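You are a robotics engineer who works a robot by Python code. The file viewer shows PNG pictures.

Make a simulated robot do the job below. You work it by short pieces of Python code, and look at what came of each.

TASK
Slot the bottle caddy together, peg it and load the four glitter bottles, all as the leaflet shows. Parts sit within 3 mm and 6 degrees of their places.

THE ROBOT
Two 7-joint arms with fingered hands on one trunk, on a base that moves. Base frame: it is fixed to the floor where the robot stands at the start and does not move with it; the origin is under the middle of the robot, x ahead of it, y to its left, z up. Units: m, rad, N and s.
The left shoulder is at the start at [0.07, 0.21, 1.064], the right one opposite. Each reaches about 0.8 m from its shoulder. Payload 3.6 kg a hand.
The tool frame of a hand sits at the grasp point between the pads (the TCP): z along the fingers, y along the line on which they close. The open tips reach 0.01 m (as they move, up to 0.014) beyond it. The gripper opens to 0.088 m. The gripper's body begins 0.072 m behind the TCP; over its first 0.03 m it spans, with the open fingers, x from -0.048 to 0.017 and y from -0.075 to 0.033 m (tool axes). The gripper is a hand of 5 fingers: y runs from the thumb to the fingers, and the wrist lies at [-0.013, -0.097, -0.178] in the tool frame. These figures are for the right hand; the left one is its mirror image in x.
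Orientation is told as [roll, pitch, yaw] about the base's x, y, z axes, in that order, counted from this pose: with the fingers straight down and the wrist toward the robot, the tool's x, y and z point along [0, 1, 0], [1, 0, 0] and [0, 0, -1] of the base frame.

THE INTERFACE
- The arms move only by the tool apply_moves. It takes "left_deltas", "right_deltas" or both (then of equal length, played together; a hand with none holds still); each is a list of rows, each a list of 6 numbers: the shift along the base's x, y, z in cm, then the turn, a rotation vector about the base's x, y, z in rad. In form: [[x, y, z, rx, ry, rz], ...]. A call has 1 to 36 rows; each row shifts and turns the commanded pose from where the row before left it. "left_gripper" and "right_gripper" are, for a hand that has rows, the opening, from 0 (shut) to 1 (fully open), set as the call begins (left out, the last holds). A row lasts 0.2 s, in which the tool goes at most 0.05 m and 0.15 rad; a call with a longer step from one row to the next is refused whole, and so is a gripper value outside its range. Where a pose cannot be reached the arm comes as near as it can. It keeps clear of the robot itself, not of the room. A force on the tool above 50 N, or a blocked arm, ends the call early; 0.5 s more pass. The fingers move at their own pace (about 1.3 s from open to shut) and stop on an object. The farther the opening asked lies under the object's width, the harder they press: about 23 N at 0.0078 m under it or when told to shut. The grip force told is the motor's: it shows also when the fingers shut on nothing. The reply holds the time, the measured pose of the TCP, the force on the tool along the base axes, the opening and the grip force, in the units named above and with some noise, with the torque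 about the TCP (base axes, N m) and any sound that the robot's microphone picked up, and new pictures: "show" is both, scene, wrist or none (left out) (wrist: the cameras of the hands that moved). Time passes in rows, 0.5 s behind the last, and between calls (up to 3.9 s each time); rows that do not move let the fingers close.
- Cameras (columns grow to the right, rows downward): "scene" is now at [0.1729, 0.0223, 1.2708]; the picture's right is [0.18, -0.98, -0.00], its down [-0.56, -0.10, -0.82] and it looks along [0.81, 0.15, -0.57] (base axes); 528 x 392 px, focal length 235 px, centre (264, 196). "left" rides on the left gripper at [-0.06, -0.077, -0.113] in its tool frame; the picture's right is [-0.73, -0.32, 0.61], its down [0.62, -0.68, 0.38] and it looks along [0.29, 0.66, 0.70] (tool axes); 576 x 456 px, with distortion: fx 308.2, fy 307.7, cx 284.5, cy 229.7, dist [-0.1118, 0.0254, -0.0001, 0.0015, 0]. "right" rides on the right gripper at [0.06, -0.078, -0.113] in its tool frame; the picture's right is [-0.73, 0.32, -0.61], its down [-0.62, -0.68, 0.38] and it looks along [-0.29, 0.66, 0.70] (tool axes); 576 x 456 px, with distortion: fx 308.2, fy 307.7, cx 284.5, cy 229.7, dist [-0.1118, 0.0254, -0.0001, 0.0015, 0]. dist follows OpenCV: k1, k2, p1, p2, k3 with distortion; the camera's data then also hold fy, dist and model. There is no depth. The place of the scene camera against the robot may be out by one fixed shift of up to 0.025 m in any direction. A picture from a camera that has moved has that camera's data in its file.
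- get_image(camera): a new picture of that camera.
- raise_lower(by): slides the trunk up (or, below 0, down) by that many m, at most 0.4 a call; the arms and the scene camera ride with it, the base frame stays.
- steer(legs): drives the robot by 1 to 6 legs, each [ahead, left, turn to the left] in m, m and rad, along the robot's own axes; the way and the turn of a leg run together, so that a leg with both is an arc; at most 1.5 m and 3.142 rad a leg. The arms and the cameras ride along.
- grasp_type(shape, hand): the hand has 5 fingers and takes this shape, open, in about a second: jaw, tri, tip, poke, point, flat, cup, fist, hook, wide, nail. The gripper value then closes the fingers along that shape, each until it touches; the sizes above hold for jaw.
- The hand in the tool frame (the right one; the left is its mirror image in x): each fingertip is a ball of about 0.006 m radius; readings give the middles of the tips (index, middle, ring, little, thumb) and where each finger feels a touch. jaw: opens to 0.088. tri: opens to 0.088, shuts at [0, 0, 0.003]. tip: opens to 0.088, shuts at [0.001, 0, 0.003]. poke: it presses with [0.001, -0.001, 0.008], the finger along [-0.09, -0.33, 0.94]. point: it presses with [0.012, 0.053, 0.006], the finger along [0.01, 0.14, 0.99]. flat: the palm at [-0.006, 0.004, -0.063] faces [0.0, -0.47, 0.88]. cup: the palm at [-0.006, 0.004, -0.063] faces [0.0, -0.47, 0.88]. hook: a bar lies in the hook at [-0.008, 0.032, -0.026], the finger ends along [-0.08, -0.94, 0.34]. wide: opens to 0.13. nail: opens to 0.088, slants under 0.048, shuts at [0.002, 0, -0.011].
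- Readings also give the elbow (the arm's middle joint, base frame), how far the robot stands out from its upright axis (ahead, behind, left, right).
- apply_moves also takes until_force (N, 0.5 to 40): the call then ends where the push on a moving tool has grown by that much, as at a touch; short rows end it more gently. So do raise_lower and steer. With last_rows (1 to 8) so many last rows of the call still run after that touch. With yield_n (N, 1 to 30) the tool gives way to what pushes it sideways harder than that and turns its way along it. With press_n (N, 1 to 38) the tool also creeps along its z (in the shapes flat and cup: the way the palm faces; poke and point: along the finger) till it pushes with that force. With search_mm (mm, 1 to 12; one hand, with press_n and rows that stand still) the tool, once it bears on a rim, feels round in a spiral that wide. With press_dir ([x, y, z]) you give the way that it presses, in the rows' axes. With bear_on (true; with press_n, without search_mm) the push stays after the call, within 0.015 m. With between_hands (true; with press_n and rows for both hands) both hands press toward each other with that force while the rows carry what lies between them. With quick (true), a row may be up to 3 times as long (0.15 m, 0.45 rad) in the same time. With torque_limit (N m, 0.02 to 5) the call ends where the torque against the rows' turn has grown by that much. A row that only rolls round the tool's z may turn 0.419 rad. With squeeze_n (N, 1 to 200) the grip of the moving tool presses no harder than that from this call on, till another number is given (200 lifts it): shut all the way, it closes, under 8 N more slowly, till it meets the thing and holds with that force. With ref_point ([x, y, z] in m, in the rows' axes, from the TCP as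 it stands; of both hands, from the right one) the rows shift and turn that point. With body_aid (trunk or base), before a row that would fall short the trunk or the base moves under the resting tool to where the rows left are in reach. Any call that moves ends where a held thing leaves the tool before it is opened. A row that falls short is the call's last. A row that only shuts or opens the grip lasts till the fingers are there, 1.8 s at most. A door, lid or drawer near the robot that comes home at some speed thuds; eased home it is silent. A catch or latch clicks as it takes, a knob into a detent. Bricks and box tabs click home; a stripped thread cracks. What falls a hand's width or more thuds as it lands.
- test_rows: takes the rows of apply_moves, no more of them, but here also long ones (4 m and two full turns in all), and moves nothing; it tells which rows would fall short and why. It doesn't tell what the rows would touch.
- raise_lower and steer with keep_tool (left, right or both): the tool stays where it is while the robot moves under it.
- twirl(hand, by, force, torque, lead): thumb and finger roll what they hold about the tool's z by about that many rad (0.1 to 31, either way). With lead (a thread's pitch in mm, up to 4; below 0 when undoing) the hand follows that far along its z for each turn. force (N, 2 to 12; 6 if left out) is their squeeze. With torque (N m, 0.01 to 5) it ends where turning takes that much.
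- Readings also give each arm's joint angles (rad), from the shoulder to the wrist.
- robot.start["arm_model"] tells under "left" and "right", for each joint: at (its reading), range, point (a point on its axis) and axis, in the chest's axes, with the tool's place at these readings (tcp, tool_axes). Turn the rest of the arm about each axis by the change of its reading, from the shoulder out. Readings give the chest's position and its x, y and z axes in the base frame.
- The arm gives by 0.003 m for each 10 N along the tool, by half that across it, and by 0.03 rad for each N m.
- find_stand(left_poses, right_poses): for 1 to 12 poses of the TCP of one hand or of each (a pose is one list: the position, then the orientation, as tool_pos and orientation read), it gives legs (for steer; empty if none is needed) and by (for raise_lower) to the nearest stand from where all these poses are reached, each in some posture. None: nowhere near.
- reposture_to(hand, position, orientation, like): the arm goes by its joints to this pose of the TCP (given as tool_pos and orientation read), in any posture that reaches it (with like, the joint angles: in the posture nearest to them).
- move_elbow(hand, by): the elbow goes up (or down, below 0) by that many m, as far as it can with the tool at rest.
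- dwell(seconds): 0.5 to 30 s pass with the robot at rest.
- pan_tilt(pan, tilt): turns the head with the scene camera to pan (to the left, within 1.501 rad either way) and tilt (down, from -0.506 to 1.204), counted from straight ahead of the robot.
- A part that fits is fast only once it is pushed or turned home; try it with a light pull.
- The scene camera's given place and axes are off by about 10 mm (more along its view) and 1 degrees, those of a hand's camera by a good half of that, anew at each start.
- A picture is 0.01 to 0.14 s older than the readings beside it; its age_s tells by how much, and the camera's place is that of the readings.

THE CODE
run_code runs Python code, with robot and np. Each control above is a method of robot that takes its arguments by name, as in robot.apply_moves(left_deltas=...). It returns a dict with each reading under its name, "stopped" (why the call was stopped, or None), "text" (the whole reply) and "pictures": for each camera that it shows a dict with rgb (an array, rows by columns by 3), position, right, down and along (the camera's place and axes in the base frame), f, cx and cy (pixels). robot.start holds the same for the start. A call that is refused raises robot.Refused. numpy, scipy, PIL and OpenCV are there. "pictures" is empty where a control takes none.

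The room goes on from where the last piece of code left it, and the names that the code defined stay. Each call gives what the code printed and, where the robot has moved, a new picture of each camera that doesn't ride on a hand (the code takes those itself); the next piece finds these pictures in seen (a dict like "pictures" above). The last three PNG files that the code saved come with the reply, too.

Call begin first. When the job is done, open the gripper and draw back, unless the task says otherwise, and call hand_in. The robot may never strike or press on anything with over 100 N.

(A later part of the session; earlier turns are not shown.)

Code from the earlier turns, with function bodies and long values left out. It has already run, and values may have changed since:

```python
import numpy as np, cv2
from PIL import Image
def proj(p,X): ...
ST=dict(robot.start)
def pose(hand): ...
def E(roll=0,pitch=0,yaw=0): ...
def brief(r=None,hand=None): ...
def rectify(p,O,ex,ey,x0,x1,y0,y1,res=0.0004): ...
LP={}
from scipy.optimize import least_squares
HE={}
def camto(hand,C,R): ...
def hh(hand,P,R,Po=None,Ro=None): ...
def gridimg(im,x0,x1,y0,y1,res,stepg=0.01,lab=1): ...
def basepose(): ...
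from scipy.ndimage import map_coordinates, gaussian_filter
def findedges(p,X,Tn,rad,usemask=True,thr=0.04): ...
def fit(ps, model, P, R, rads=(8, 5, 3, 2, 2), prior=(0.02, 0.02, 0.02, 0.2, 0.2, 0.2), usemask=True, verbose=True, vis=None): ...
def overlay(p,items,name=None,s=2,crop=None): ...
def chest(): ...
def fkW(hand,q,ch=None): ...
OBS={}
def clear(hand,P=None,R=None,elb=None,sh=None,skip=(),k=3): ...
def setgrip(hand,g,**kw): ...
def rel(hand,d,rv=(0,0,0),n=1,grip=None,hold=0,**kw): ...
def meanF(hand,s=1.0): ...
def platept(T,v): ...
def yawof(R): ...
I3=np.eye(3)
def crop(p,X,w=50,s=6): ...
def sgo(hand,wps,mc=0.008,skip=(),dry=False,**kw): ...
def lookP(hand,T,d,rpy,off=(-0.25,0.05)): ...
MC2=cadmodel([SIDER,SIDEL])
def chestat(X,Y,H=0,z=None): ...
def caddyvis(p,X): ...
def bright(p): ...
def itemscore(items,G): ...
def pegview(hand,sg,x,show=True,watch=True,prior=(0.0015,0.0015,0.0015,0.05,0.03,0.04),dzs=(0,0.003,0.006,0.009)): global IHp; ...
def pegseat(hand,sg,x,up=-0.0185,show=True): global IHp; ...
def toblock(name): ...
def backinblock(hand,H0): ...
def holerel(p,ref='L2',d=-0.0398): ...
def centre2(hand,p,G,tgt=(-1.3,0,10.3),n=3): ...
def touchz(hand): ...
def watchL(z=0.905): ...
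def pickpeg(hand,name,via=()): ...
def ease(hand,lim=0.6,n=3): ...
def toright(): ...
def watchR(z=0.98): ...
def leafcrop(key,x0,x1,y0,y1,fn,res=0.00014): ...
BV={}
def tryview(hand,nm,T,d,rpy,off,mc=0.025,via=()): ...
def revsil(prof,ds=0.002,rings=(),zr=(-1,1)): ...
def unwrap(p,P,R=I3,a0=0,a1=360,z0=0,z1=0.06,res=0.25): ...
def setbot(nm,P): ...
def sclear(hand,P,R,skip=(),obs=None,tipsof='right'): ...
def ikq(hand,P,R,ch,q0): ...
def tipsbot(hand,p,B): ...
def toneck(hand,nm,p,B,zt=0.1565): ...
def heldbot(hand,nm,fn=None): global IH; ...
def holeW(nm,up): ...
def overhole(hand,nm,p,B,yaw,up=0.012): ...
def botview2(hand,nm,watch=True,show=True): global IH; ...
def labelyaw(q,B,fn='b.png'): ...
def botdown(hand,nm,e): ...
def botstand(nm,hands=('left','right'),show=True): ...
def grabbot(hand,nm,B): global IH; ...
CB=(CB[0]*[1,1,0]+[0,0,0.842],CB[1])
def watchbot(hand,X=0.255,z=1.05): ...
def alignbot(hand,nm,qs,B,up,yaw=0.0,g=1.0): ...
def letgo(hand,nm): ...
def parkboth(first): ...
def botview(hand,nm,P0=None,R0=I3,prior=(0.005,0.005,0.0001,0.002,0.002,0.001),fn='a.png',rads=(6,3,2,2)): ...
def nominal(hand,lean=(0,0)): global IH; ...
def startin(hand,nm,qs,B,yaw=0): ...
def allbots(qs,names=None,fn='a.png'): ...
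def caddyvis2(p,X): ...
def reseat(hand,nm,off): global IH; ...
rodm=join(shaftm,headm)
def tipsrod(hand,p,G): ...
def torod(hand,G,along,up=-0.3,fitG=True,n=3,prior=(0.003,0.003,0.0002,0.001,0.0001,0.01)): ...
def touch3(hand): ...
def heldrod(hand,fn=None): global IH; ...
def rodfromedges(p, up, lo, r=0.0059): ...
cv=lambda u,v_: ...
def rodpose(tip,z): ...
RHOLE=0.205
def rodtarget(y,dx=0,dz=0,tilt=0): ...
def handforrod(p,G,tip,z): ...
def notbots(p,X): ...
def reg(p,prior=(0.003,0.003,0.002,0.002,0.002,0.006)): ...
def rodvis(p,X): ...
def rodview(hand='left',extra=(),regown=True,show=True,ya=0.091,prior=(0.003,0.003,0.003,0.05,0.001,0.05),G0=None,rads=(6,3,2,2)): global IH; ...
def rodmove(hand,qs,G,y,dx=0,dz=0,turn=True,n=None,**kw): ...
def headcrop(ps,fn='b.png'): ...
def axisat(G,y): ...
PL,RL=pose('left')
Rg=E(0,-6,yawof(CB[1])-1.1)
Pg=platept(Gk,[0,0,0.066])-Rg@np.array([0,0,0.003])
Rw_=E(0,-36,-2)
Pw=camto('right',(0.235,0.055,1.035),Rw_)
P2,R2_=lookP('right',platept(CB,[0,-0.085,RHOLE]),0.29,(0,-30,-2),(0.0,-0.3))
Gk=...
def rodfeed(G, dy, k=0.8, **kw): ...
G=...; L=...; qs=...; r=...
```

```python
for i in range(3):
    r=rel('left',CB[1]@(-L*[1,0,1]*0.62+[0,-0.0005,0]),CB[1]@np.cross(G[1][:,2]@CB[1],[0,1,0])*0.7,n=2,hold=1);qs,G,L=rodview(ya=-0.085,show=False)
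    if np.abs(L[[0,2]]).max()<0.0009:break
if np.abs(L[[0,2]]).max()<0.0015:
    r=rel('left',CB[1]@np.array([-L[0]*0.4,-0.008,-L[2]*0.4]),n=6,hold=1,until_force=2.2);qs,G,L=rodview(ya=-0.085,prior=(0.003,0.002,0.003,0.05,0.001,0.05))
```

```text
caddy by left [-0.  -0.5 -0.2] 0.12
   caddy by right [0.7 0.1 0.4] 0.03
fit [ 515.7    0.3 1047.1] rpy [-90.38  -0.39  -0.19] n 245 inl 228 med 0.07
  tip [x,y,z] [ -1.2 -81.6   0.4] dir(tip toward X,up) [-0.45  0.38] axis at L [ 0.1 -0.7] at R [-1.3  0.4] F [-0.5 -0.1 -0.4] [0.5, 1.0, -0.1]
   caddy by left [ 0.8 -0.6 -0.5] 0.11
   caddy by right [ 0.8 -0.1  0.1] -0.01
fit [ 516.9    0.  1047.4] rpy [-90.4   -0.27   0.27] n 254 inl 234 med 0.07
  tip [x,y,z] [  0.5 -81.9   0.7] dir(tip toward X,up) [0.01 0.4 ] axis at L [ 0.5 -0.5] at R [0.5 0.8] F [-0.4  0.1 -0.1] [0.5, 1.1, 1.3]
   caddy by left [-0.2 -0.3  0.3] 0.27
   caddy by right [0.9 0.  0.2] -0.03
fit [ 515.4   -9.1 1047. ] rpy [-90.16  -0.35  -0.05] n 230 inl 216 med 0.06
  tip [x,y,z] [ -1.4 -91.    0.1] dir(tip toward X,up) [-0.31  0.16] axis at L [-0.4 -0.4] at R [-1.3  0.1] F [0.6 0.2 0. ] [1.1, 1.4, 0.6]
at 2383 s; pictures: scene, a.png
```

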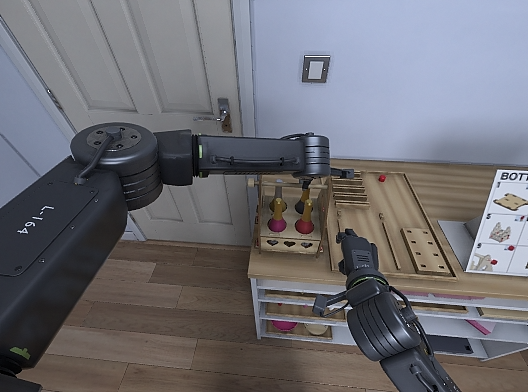

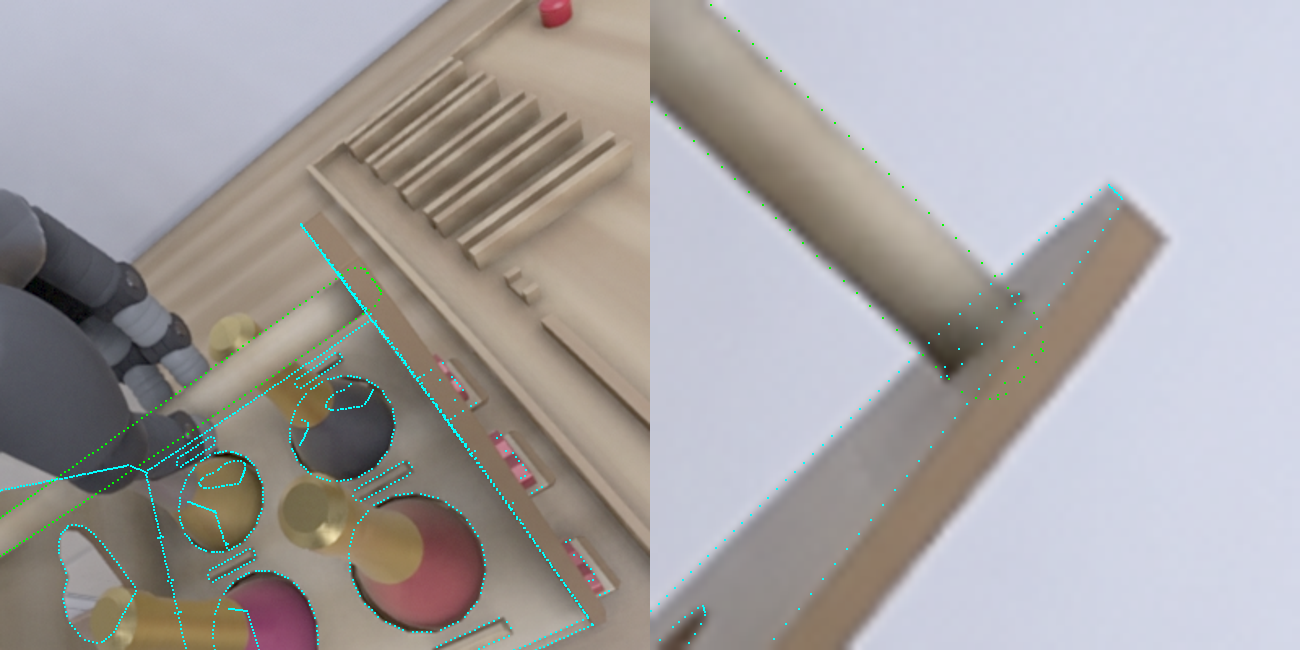

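```python
r=rel('left',CB[1]@np.array([0.0005,-0.010,-0.0002]),n=6,hold=1,until_force=2.5);print(meanF('left',0.6).round(2),touch3('left'))
for i in range(7):
    rel('left',CB[1]@np.array([0,-0.001,0]),n=1,hold=1);F=meanF('left',0.5);print(i+1,F.round(2),pose('left')[0][1].round(4))
    if F[1]>1.2:break
qs,G,L=rodview(ya=-0.091,prior=(0.003,0.004,0.003,0.05,0.001,0.05));overlay(bright(qs[1]),[(rodm,*G)],'b.png',2)
```

```text
[ 0.05  0.26 -0.27] [-1.2, 0.4, 1.2]
1 [ 0.24 -0.3   0.17] -0.0194
2 [-0.15 -0.01  1.01] -0.0209
3 [-0.34  0.06  0.11] -0.0215
4 [1.14 0.72 1.36] -0.0228
5 [0.21 0.32 0.17] -0.0231
6 [ 0.08  0.53 -0.47] -0.0252
7 [-0.33  0.54  1.14] -0.0258
   caddy by left [ 0.6 -0.3 -0.8] 0.07
   caddy by right [ 1.2 -0.  -0.3] 0.03
fit [ 516.1  -24.6 1047.2] rpy [-90.24  -0.35   0.14] n 274 inl 250 med 0.08
  tip [x,y,z] [  -0.5 -106.5    0.4] dir(tip toward X,up) [-0.12  0.24] axis at L [-0.1 -0.5] at R [-0.5  0.3] F [0.1 0.4 1.2] [-0.3, 0.5, 0.8]
at 2393 s; pictures: scene, a.png, b.png
```

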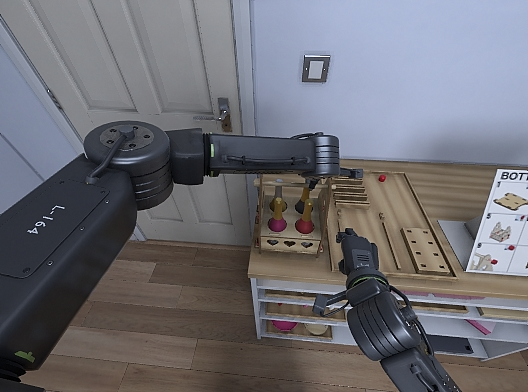

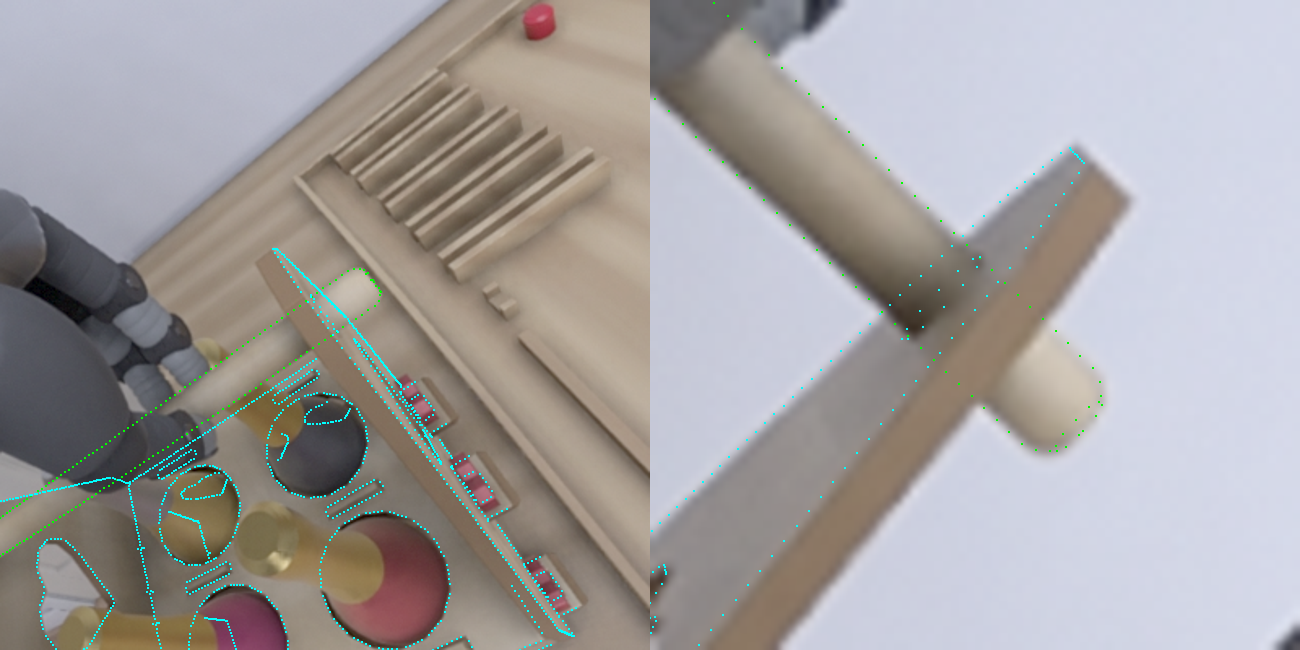

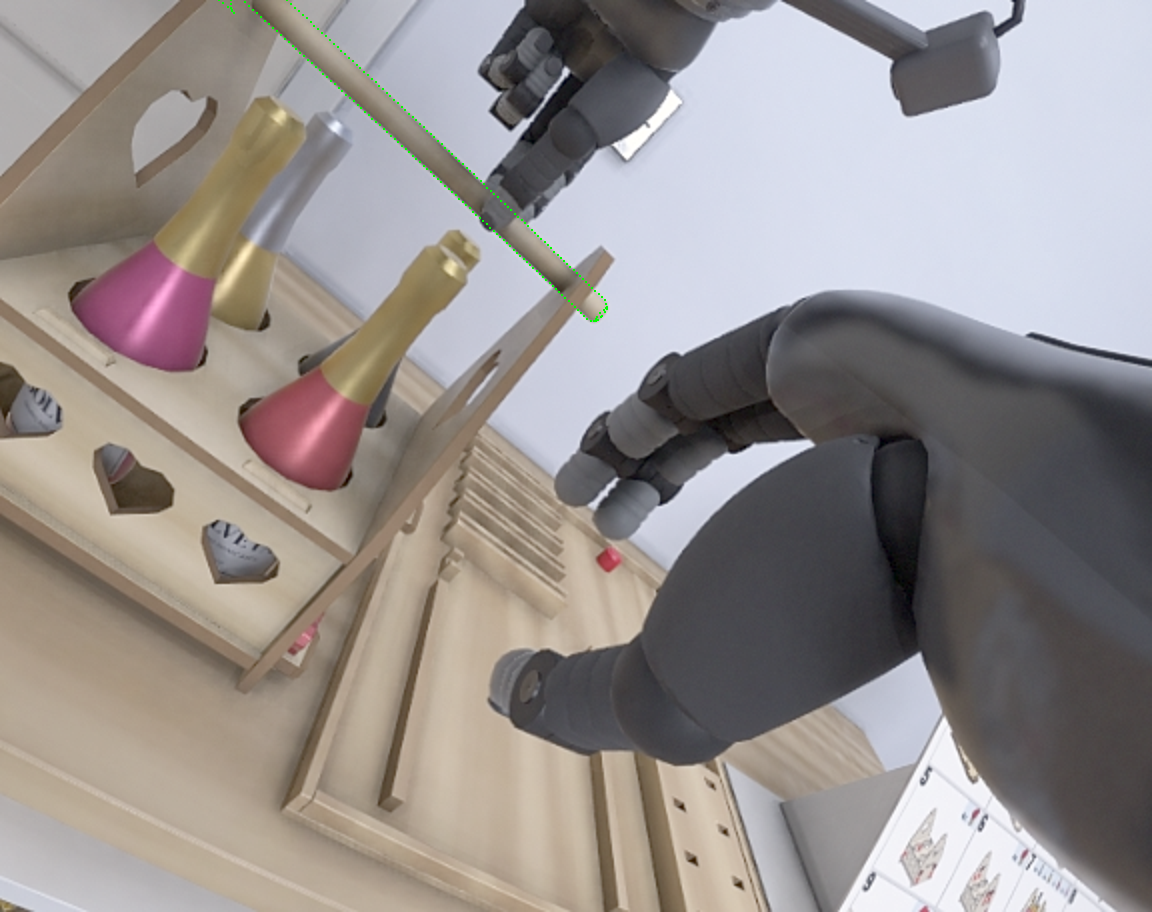

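```python
setgrip('left',0.28);Gk=G;r=rel('left',np.array([0,0,0.04]),n=8,until_force=2.5);assert not r['stopped']
sgo('left',[(np.array([0.50,0.03,1.13]),E(0,-6,0)),(np.array([0.49,0.165,1.13]),E(0,-6,0))],mc=0.01)
P2,R2_=lookP('right',platept(CB,[0,0.093,RHOLE]),0.27,(0,-32,8),(-0.15,-0.2));print(P2+R2_@HE['right'][0])
sgo('right',[(P2,R2_)],mc=0.02,step=0.025)
qs,G,L=rodview(G0=Gk,ya=0.091,prior=(0.003,0.004,0.003,0.05,0.001,0.05))
```

```text
left clear [(0.0424, 'cs-1_3', 'f0'), (0.0488, 'cs1_3', 'f4'), (0.0596, 'redn', 'f4')] 
[0.2525 0.0859 1.1019]
right clear [(0.0734, 'pinkn', 'f1'), (0.0784, 'cs-1_1', 'f1'), (0.0784, 'cs1_2', 'f0')] 
   caddy by left [ 1.   0.8 -0.5] -0.08
   caddy by right [ 0.1 -0.2  0.3] 0.18
fit [ 516.4  -24.6 1046.4] rpy [-89.84  -0.35   0.43] n 154 inl 140 med 0.15
  tip [x,y,z] [   0.1 -106.5   -0.9] dir(tip toward X,up) [ 0.17 -0.16] axis at L [-0.5 -0.4] at R [ 0.  -0.9] F [-0.  -0.2 -0. ] [None, None, None]
at 2401 s; pictures: scene, a.png
```

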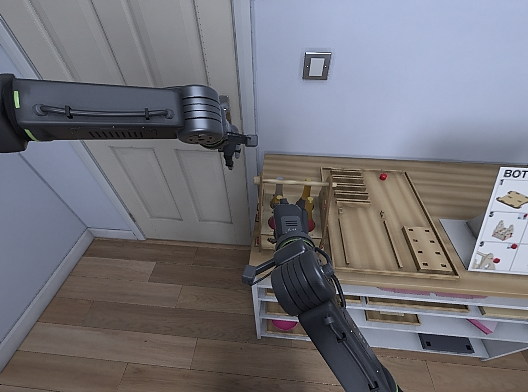

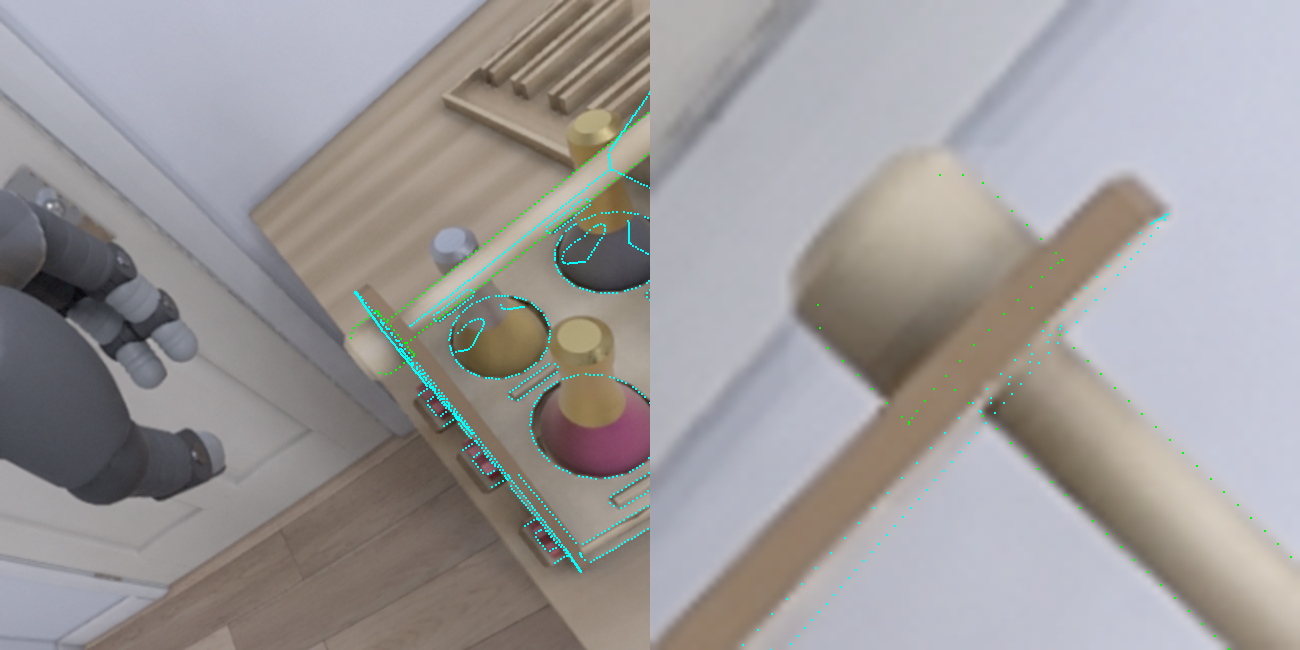

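```python
def rodside(q,y0,y1,res=0.00006):
    c=platept(CB,[0,0,RHOLE]);d=c-q['position'];ey_=CB[1][:,1];d-=ey_*(d@ey_);d/=np.linalg.norm(d);up=np.cross(-ey_,d);up*=np.sign(up[2])
    print('camera y',((q['position']-CB[0])@CB[1][:,1]*1000).round(1))
    return gridimg(rectify(bright(q),c,-ey_,up,-y1,-y0,-0.02,0.028,res=res),-y1,-y0,-0.02,0.028,res,0.005,-1)
rodside(qs[0],0.06,0.13).save('a.png');rodside(qs[1],0.06,0.13).save('b.png')
```

```text
camera y 95.7
camera y 74.4
at 2401 s; pictures: a.png, b.png
```

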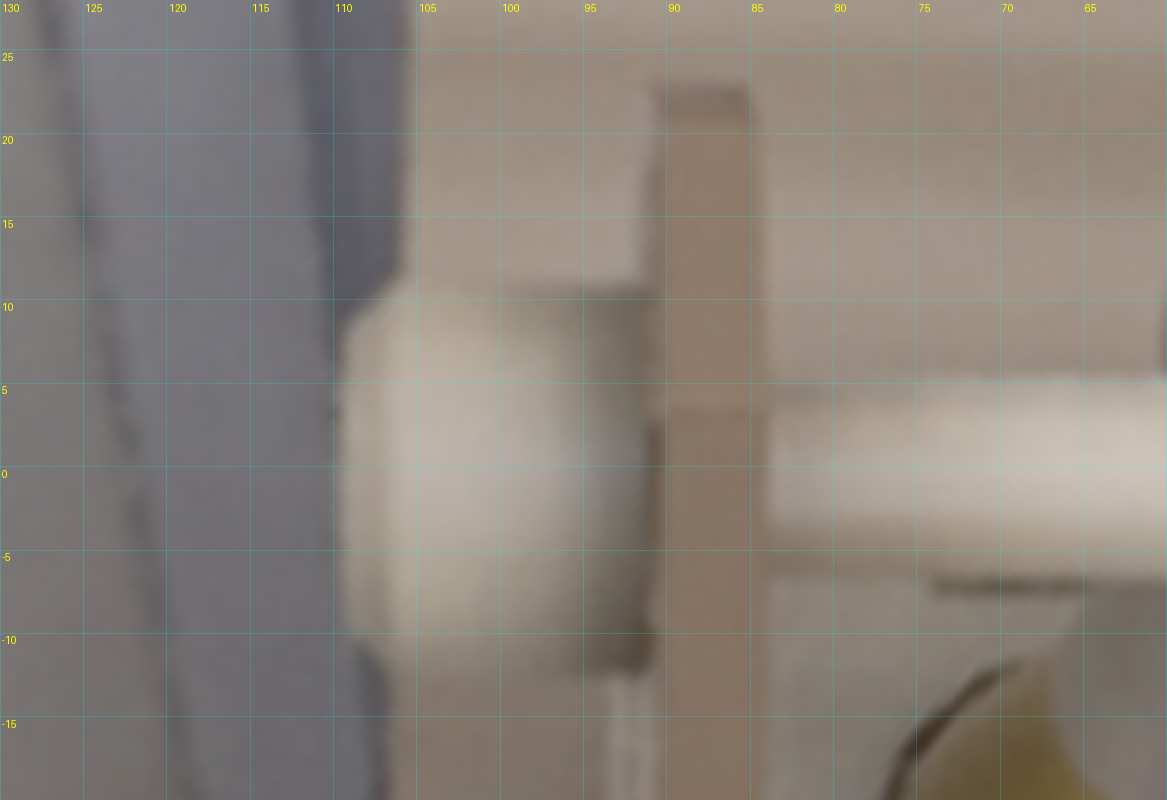

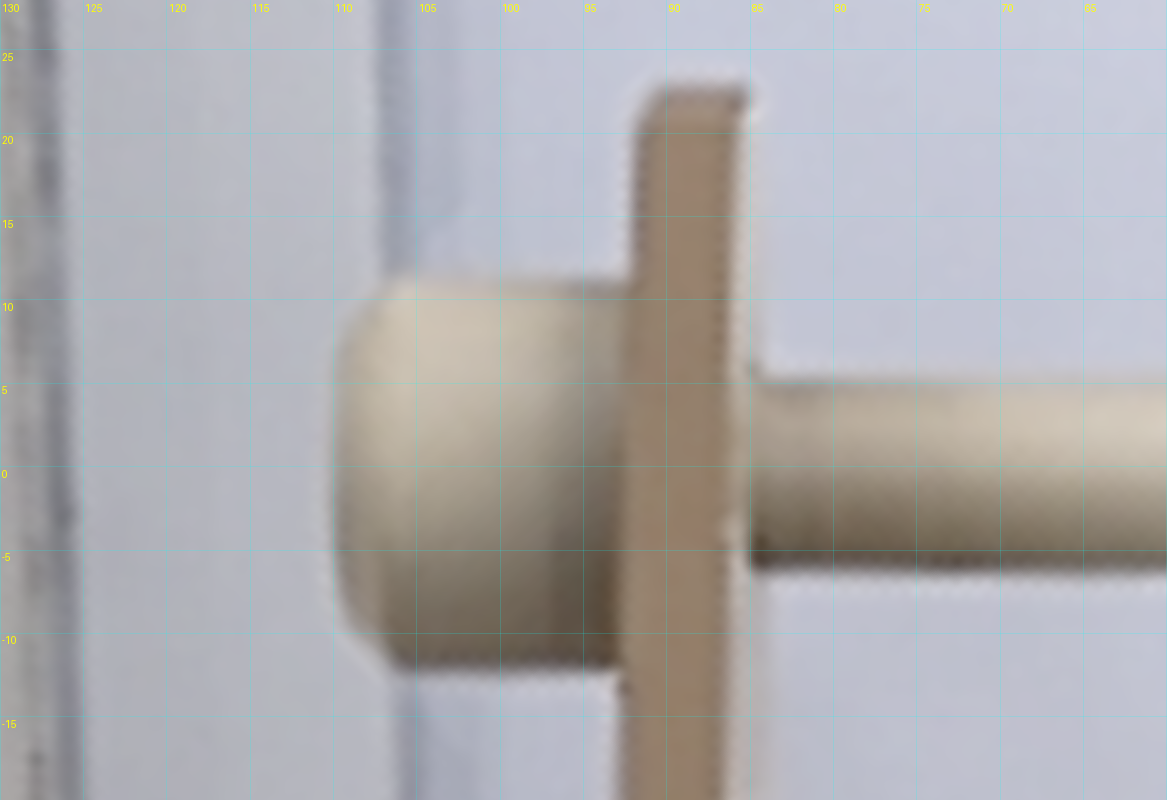

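```python
import inspect
brief()
```

```text
left p [0.4918 0.1692 1.1299] rpy [ 0.6 -5.8 -0.4] F [-0.2 -1.   0.3] T [0.   0.   0.01] gap 0.0237 gf 0.2
right p [0.3751 0.0491 1.0525] rpy [ -0.3 -31.9   7.8] F [ 0.3  0.1 -0.2] T [ 0.03 -0.01  0.01] gap 0.0372 gf 0.0
at 2401 s; pictures: none, as the robot has not moved
```

```python
import os
print(os.listdir('pics')[:20], len(os.listdir('pics')))
ims=[]
for k in ['cap1','cap2','cap3','rod1','rod2','b1']:
    p=BV[k]
    print(k,p['position'].round(3),np.linalg.norm(p['position']-[0.8095,-0.352,0.834]).round(3))
    ims.append(crop(bright(p),np.array([0.8095,-0.352,0.834]),35,6))
Image.fromarray(np.vstack([np.hstack(ims[:3]),np.hstack(ims[3:])])).save('a.png')
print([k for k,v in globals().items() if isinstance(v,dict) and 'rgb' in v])
```

```text
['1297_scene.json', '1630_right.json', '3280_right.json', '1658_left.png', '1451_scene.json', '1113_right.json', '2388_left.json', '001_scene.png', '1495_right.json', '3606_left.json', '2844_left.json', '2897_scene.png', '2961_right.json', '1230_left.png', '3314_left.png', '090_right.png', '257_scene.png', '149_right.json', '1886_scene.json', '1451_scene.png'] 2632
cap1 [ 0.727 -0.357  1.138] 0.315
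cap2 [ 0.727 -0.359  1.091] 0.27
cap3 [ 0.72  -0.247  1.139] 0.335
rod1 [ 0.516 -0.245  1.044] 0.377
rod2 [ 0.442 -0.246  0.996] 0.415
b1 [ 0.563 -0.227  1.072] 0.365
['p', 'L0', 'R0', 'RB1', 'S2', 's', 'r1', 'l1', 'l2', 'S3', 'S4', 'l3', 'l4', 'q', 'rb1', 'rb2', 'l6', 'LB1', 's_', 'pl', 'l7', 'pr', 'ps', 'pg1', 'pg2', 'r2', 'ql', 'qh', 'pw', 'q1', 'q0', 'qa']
at 2401 s; pictures: a.png
```

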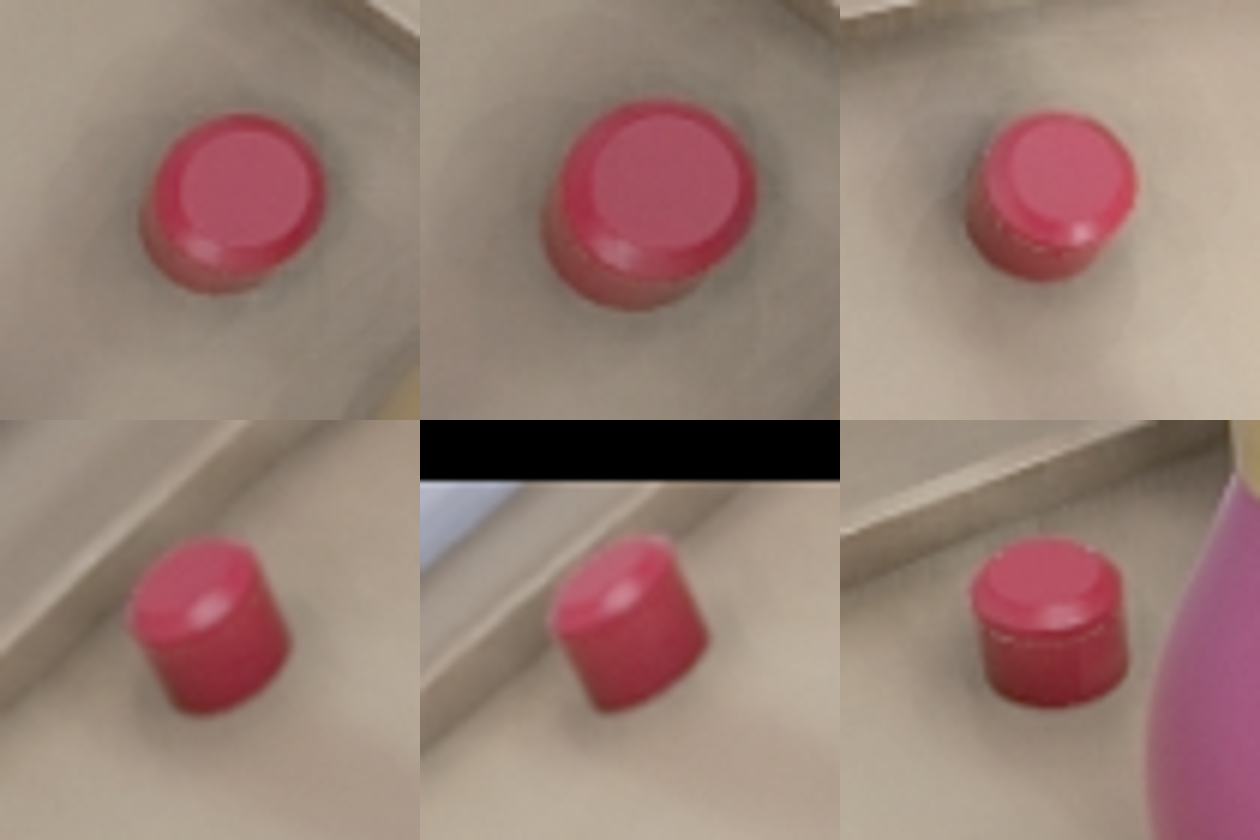

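```python
cands=[]
for k,v in list(globals().items()):
    vs=[(k,v)] if isinstance(v,dict) and 'rgb' in v else ([(k+str(i),x) for i,x in enumerate(v) if isinstance(x,dict) and 'rgb' in x] if isinstance(v,(list,tuple)) else ([(k+str(i),x) for i,x in v.items() if isinstance(x,dict) and 'rgb' in x] if isinstance(v,dict) else []))
    for n_,p_ in vs:
        try:
            T_=np.array([0.50,-0.71,0.95]);d_=T_-p_['position'];dd=np.linalg.norm(d_)
            if d_@p_['along']/dd>0.75 and dd<0.55: cands.append((round(dd,2),n_,p_))
        except Exception as e: pass
cands.sort(key=lambda c:c[0]);print([(c[0],c[1]) for c in cands])
if cands:
    I_=Image.new('RGB',(1728,912))
    for i,c in enumerate(cands[:6]): I_.paste(Image.fromarray(c[2]['rgb'].astype(np.uint8)),(576*(i%3),456*(i//3)))
    I_.save('a.png')
```

```text
[(np.float64(0.19), 'LP(0.15, 0.11)'), (np.float64(0.19), 'views3'), (np.float64(0.2), 'LP(0.275, 0.085)'), (np.float64(0.2), 'LP(0.245, 0.21)'), (np.float64(0.2), 'views5'), (np.float64(0.2), 'views6'), (np.float64(0.23), 'LP(0.12, 0.2)'), (np.float64(0.23), 'views0'), (np.float64(0.23), 'views25'), (np.float64(0.23), 'views27'), (np.float64(0.24), 'LP(0.07, 0.075)'), (np.float64(0.24), 'views4'), (np.float64(0.24), 'views16'), (np.float64(0.24), 'views17'), (np.float64(0.24), 'views37'), (np.float64(0.25), 'views21'), (np.float64(0.25), 'views23'), (np.float64(0.25), 'views24'), (np.float64(0.25), 'views36'), (np.float64(0.26), 'views14'), (np.float64(0.26), 'views22'), (np.float64(0.26), 'views33'), (np.float64(0.26), 'views35'), (np.float64(0.27), 'views11'), (np.float64(0.27), 'views18'), (np.float64(0.27), 'views34'), (np.float64(0.27), 'v24'), (np.float64(0.28), 'views8'), (np.float64(0.28), 'views9'), (np.float64(0.28), 'views10'), (np.float64(0.28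), 'views12'), (np.float64(0.28), 'views13'), (np.float64(0.28), 'views15'), (np.float64(0.28), 'views19'), (np.float64(0.28), 'views20'), (np.float64(0.28), 'views26'), (np.float64(0.28), 'views30'), (np.float64(0.28), 'views32'), (np.float64(0.28), 'v21'), (np.float64(0.28), 'v22'), (np.float64(0.28), 'v23'), (np.float64(0.28), 'v25'), (np.float64(0.29), 'views7'), (np.float64(0.29), 'views28'), (np.float64(0.29), 'views29'), (np.float64(0.29), 'views31'), (np.float64(0.29), 'v20'), (np.float64(0.39), 'pg2'), (np.float64(0.39), 'r2'), (np.float64(0.41), 'r1'), (np.float64(0.41), 'pg1'), (np.float64(0.47), 'q'), (np.float64(0.47), 'BVa1'), (np.float64(0.5), 'p'), (np.float64(0.5), 'BVb1'), (np.float64(0.55), 'BVcap3')]
at 2401 s; pictures: a.png
```

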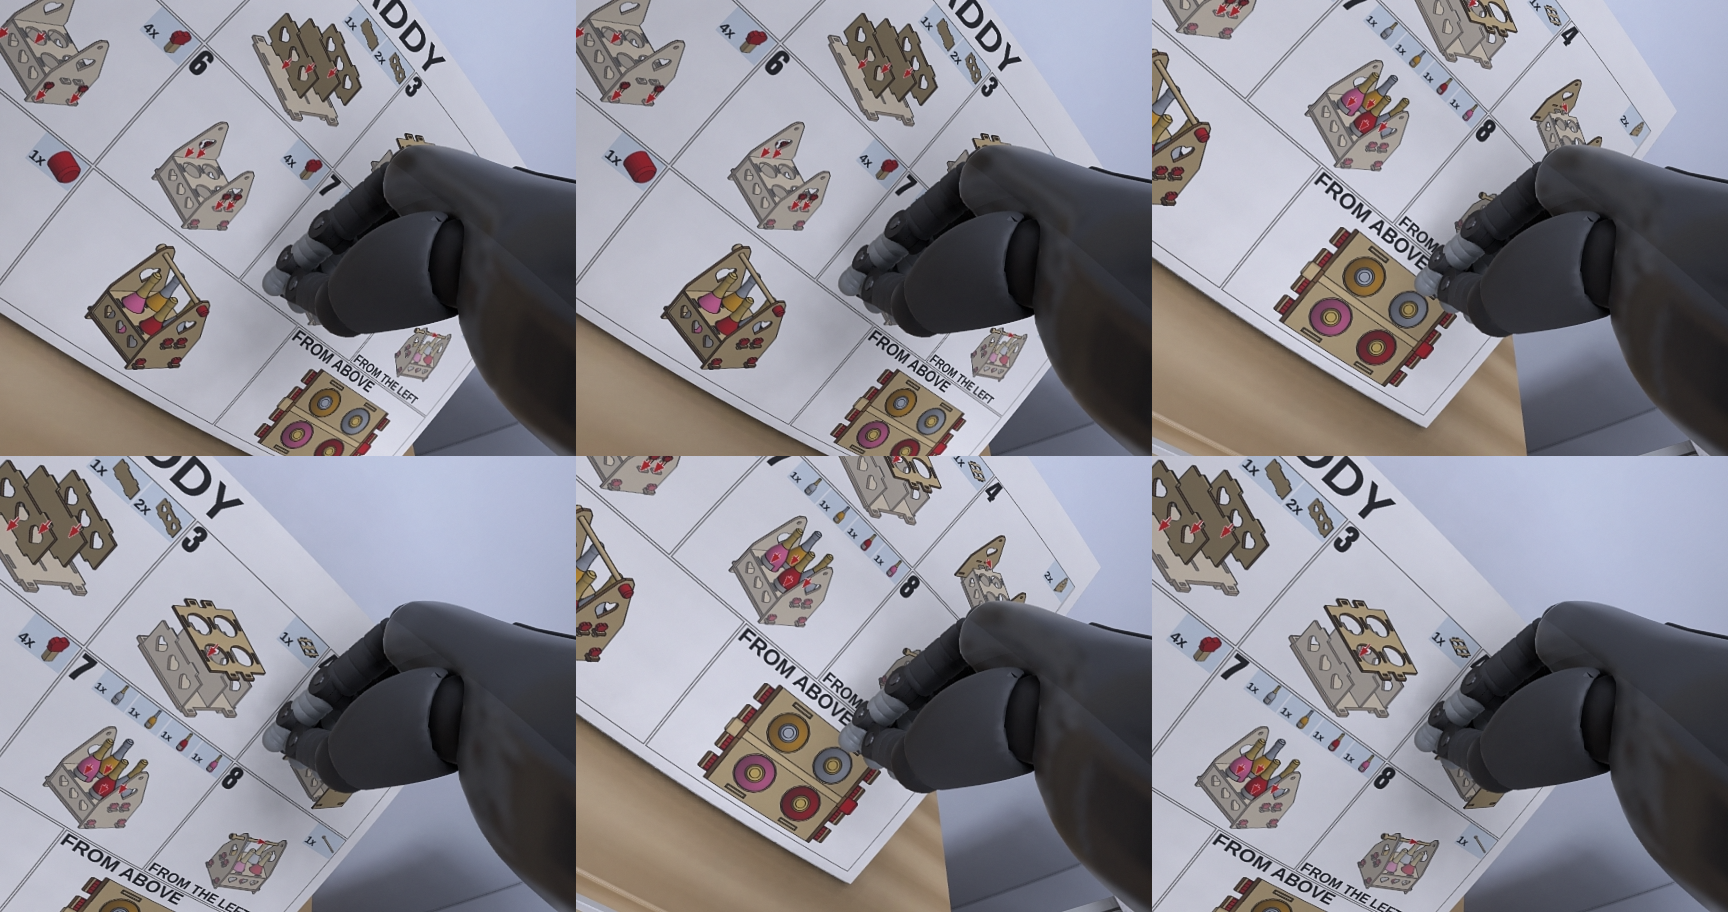

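```python
I_=Image.new('RGB',(1728,912))
p_=LP[(0.07,0.075)];I_.paste(Image.fromarray(p_['rgb'].astype(np.uint8)).resize((1152,912),Image.BICUBIC),(0,0))
p_=LP[(0.275,0.085)];I_.paste(Image.fromarray(p_['rgb'].astype(np.uint8)).crop((90,210,330,400)).resize((576,456),Image.BICUBIC),(1152,0))
p_=LP[(0.15,0.11)];I_.paste(Image.fromarray(p_['rgb'].astype(np.uint8)).crop((20,120,260,310)).resize((576,456),Image.BICUBIC),(1152,456))
I_.save('a.png')
def capmodel(r,H,c=0.003,rt=None):
    rt=rt or r-c
    return revsil([[0,r],[H-c,r],[H,rt]],ds=0.0012,rings=((0,r,-75,75),))
```

```text
at 2401 s; pictures: a.png
```

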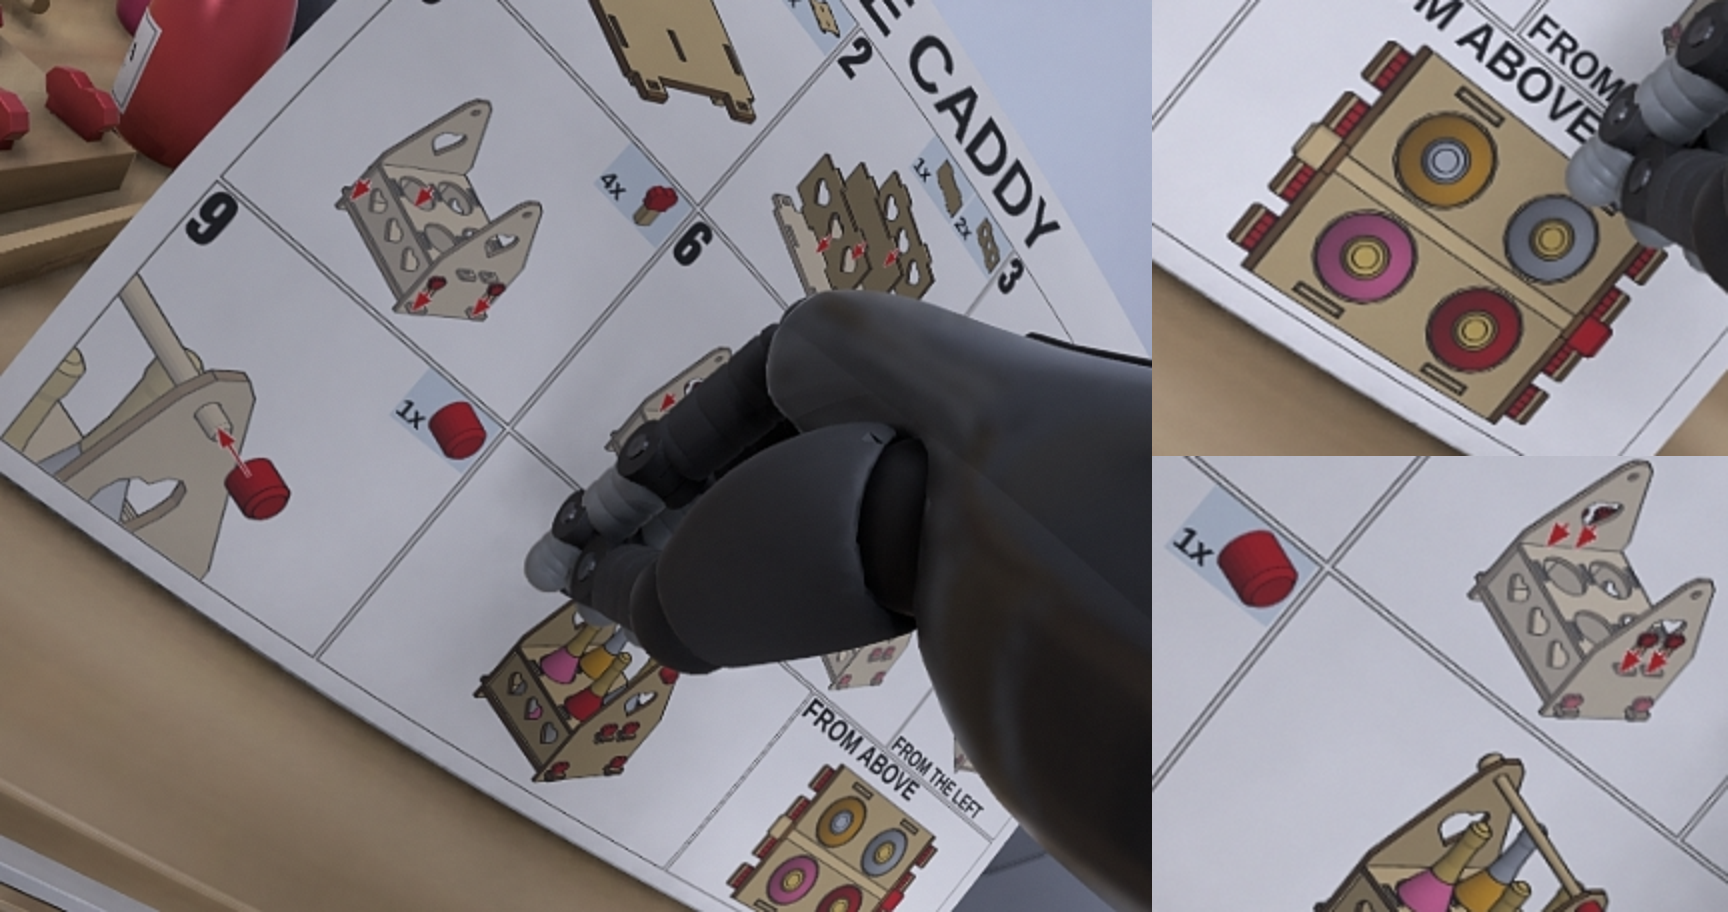

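```python
def capmodel(r,H,c=0.003,rt=None,top=True):
    rt=rt or r-c
    m0=revsil([[0,r],[H-c,r],[H,rt]],ds=0.0012)
    def m(cam):
        # full outline of a convex turned part: convex hull of rings seen from cam
        a=np.radians(np.arange(0,360,6.));rg=[(0,r),(H-c,r),(H,rt)]
        M=np.vstack([np.c_[q*np.cos(a),q*np.sin(a),0*a+z] for z,q in rg]);T=np.vstack([np.c_[-np.sin(a),np.cos(a),0*a]]*3)
        d=np.array([0,0,H/2])-cam;d/=np.linalg.norm(d);u=np.cross(d,[0.3,0.5,0.81]);u/=np.linalg.norm(u);v=np.cross(d,u)
        X=M-cam;uv=np.c_[X@u,X@v]/(X@d)[:,None]
        from scipy.spatial import ConvexHull
        k=ConvexHull(uv).vertices;M1,T1=m0(cam)
        return np.vstack([M[k],M1]),np.vstack([T[k],T1])
    return m
def redonly(p):
    q=dict(p);a=p['rgb'].astype(float)
    q['lum']=np.log(gaussian_filter(np.clip((a[...,0]-a[...,1])/(a[...,0]+20),0,1),0.5)+0.5);q['hm']=np.zeros(a.shape[:2],np.uint8);return q
qs_=[redonly(BV[k]) for k in ['cap1','cap2','cap3','rod1','rod2','b1']]
par=np.array([0.0115,0.018,0.003,0.003]);Ps=[]
for q_ in qs_:
    P_,_=fit([q_],capmodel(*par[:3]),[0.8095,-0.352,0.825],I3,rads=(8,5,3,2),prior=(0.01,0.01,0.00005,1e-4,1e-4,1e-4));Ps.append(P_)
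for it in range(4):
    D=[]
    for q_,P_ in zip(qs_,Ps):
        M,T=capmodel(par[0],par[1],par[2],par[0]-par[3])(q_['position']-P_);e,n,ok=findedges(q_,P_+M,T,2.5,False);D.append((M[ok],e[ok],n[ok]))
    def f(x):
        o=[]
        for i,(q_,(M,e,n)) in enumerate(zip(qs_,D)):
            rr=np.hypot(M[:,0],M[:,1]);z=M[:,2]
            zn=np.interp(z,[0,par[1]-par[2],par[1]],[0,x[1]-x[2],x[1]]);rn=np.interp(z,[0,par[1]-par[2],par[1]],[x[0],x[0],x[0]-x[3]])
            Mn=np.c_[M[:,:2]*(rn/rr)[:,None],zn]
            o.append(((proj(q_,np.r_[x[4+2*i:6+2*i],0.825]+Mn)-e)*n).sum(1))
        return np.concatenate(o+[(x[2:4]-0.003)/0.002])
    s_=least_squares(f,np.r_[par,np.array(Ps)[:,:2].ravel()],loss='soft_l1',f_scale=0.3,x_scale=0.001);par=s_.x[:4];Ps=[np.r_[s_.x[4+2*i:6+2*i],0.825] for i in range(6)]
    print((par*1000).round(2),np.median(np.abs(s_.fun)).round(2))
print(np.array(Ps).round(4))
I_=Image.new('RGB',(1260,840))
for i,(q_,P_) in enumerate(zip(qs_,Ps)):
    u=proj(q_,P_+[0,0,0.009]);I_.paste(overlay(bright(q_),[(capmodel(par[0],par[1],par[2],par[0]-par[3]),P_,I3)],None,7,crop=(u[0]-30,u[1]-30,u[0]+30,u[1]+30)),(420*(i%3),420*(i//3)))
I_.save('a.png')
```

```text
fit [ 813.6 -352.9  825. ] rpy [-0.  0.  0.] n 86 inl 66 med 0.38
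fit [ 811.4 -352.4  825. ] rpy [-0.  0. -0.] n 86 inl 56 med 0.41
fit [ 812.3 -352.6  825. ] rpy [ 0.  0. -0.] n 86 inl 61 med 0.34
fit [ 816.3 -354.4  825. ] rpy [-0. -0. -0.] n 96 inl 74 med 0.29
fit [ 818.9 -354.   825. ] rpy [-0. -0. -0.] n 96 inl 72 med 0.27
fit [ 815.7 -354.7  825. ] rpy [ 0. -0.  0.] n 96 inl 73 med 0.22
[11.67 20.29  3.28  3.02] 0.19
[11.64 20.83  3.36  3.02] 0.21
[11.63 20.85  3.35  3.02] 0.21
[11.63 20.85  3.34  3.02] 0.21
[[ 0.8125 -0.353   0.825 ]
 [ 0.8117 -0.3524  0.825 ]
 [ 0.8124 -0.3526  0.825 ]
 [ 0.8124 -0.3528  0.825 ]
 [ 0.8129 -0.3523  0.825 ]
 [ 0.8127 -0.3532  0.825 ]]
at 2401 s; pictures: a.png
```

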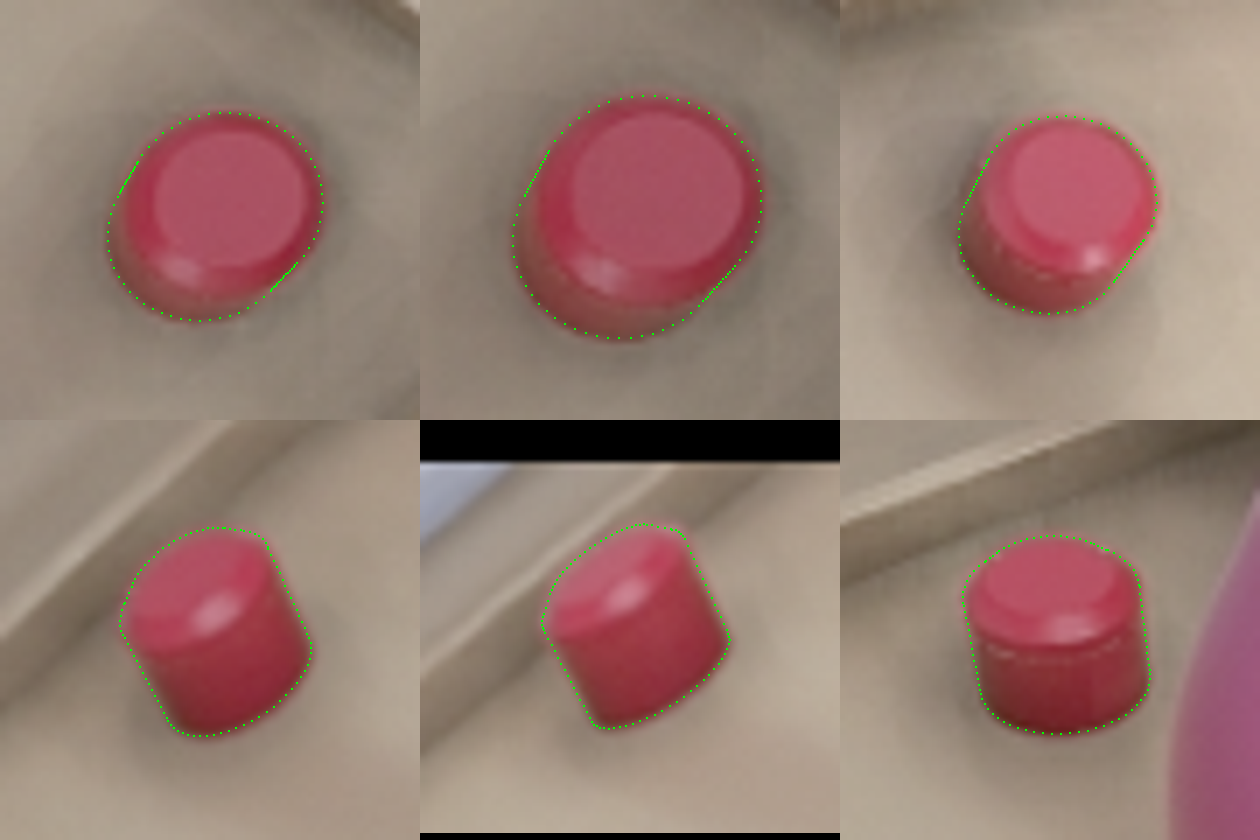

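```python
CAPR,CAPH=0.0118,0.021
capm=capmodel(0.01163,0.02085,0.0033,0.01163-0.003)
CAP0=np.array([0.8125,-0.3527,0.825])
print({k:[np.round(x,3).tolist() if np.ndim(x)<2 else '' for x in v] for k,v in OBS.items()})
qr=np.array(ST['right_joint angles'])[-7:];print(qr,chest()[0],basepose())
for X in (0.06,0.075):
  for Y in (-0.10,-0.16,-0.22):
    for z in (1.10,1.16,1.22):
        o=[]
        for yaw in (0,):
          for dz in (0.016,0.10):
            ch=chestat(X,Y,0,z);q_,e,m,j=ikq('right',CAP0+[0,0,dz],E(0,0,yaw),ch,qr);o.append((e,m,j,fkW('right',q_,ch)[2][3].round(2).tolist()))
        print(X,Y,z,o)
```

```text
{'table': [[0.664, -0.454, 0.41], [0.296, 0.586, 0.41], ''], 'wall': [[1.078, 0.0, 1.25], [0.122, 2.0, 1.25], ''], 'leaflet': [[0.505, -0.709, 0.953], [0.21, 0.148, 0.003], ''], 'leafstand': [[0.55, -0.705, 0.885], [0.05, 0.145, 0.065], ''], 'rimL': [[0.622, -0.111, 0.83], [0.228, 0.003, 0.011], ''], 'rimR': [[0.622, -0.458, 0.83], [0.228, 0.004, 0.011], ''], 'rimF': [[0.398, -0.285, 0.83], [0.004, 0.177, 0.011], ''], 'caddy': [[0.516, 0.016, 0.872], [0.08, 0.106, 0.05], ''], 'cs-1_0': [[0.517, -0.072, 0.886], [0.08, 0.004, 0.066], ''], 'cs-1_1': [[0.517, -0.072, 0.972], [0.07, 0.004, 0.02], ''], 'cs-1_2': [[0.517, -0.072, 1.012], [0.052, 0.004, 0.02], ''], 'cs-1_3': [[0.517, -0.072, 1.051], [0.033, 0.004, 0.019], ''], 'cs1_0': [[0.516, 0.104, 0.886], [0.08, 0.004, 0.066], ''], 'cs1_1': [[0.516, 0.104, 0.972], [0.07, 0.004, 0.02], ''], 'cs1_2': [[0.516, 0.104, 1.012], [0.052, 0.004, 0.02], ''], 'cs1_3': [[0.516, 0.104, 1.051], [0.033, 0.004, 0.019], ''], 'pegs': [[0.49, -0.4, 0.845], [0.075, 0.045, 0.02], ''], 'silver': [[0.553, -0.024, 0.887], [0.025, 0.025, 0.045], ''], 'silvern': [[0.553, -0.024, 0.979], [0.011, 0.011, 0.047], ''], 'gold': [[0.553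, 0.056, 0.887], [0.025, 0.025, 0.045], ''], 'goldn': [[0.553, 0.056, 0.979], [0.011, 0.011, 0.047], ''], 'red': [[0.481, -0.024, 0.887], [0.025, 0.025, 0.045], ''], 'redn': [[0.481, -0.024, 0.979], [0.011, 0.011, 0.047], ''], 'pink': [[0.481, 0.056, 0.887], [0.025, 0.025, 0.045], ''], 'pinkn': [[0.481, 0.056, 0.979], [0.011, 0.011, 0.047], ''], 'rack': [[0.745, -0.212, 0.836], [0.098, 0.054, 0.011], '']}
[ 0.152  0.054 -0.771  2.206 -0.532 -1.267  0.569] [-0.0917  0.0397  1.2881] [-0.0964  0.0389 -0.0142]
0.06 -0.1 1.1 [(0.01, 0.5, 6, [0.42, -0.38, 1.04]), (0.0, 0.35, 6, [0.43, -0.4, 1.08])]
0.06 -0.1 1.16 [(0.19, 0.2, 4, [0.43, -0.34, 1.08]), (0.01, 0.46, 6, [0.42, -0.39, 1.11])]
0.06 -0.1 1.22 [(1.58, 0.16, 4, [0.42, -0.34, 1.12]), (0.02, 0.37, 4, [0.43, -0.36, 1.15])]
0.06 -0.16 1.1 [(0.01, 0.49, 6, [0.43, -0.42, 1.04]), (0.01, 0.35, 6, [0.43, -0.44, 1.08])]
0.06 -0.16 1.16 [(0.05, 0.28, 4, [0.43, -0.38, 1.08]), (0.0, 0.44, 6, [0.43, -0.43, 1.11])]
0.06 -0.16 1.22 [(1.37, 0.17, 4, [0.42, -0.37, 1.12]), (0.01, 0.44, 4, [0.43, -0.41, 1.14])]
0.06 -0.22 1.1 [(0.01, 0.49, 4, [0.43, -0.44, 1.05]), (0.01, 0.36, 6, [0.44, -0.46, 1.09])]
0.06 -0.22 1.16 [(0.25, 0.2, 4, [0.43, -0.4, 1.08]), (0.01, 0.44, 6, [0.44, -0.45, 1.11])]
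0.06 -0.22 1.22 [(1.65, 0.16, 4, [0.42, -0.4, 1.12]), (0.03, 0.34, 4, [0.43, -0.42, 1.15])]
0.075 -0.1 1.1 [(0.01, 0.44, 6, [0.43, -0.41, 1.03]), (0.01, 0.34, 6, [0.43, -0.43, 1.08])]
0.075 -0.1 1.16 [(0.0, 0.57, 4, [0.43, -0.39, 1.07]), (0.01, 0.44, 6, [0.43, -0.42, 1.11])]
0.075 -0.1 1.22 [(0.41, 0.18, 4, [0.43, -0.34, 1.11]), (0.0, 0.54, 6, [0.43, -0.4, 1.14])]
0.075 -0.16 1.1 [(0.0, 0.43, 6, [0.44, -0.45, 1.03]), (0.02, 0.29, 6, [0.44, -0.46, 1.07])]
0.075 -0.16 1.16 [(0.0, 0.55, 6, [0.43, -0.43, 1.06]), (0.01, 0.4, 6, [0.44, -0.46, 1.1])]
0.075 -0.16 1.22 [(0.2, 0.2, 4, [0.44, -0.37, 1.11]), (0.0, 0.53, 6, [0.44, -0.44, 1.14])]
0.075 -0.22 1.1 [(0.01, 0.44, 6, [0.45, -0.48, 1.04]), (0.01, 0.26, 6, [0.45, -0.48, 1.07])]
0.075 -0.22 1.16 [(0.0, 0.55, 4, [0.44, -0.45, 1.07]), (0.01, 0.35, 6, [0.45, -0.48, 1.1])]
0.075 -0.22 1.22 [(0.48, 0.18, 4, [0.44, -0.4, 1.12]), (0.01, 0.48, 6, [0.44, -0.46, 1.13])]
at 2401 s; pictures: none, as the robot has not moved
```

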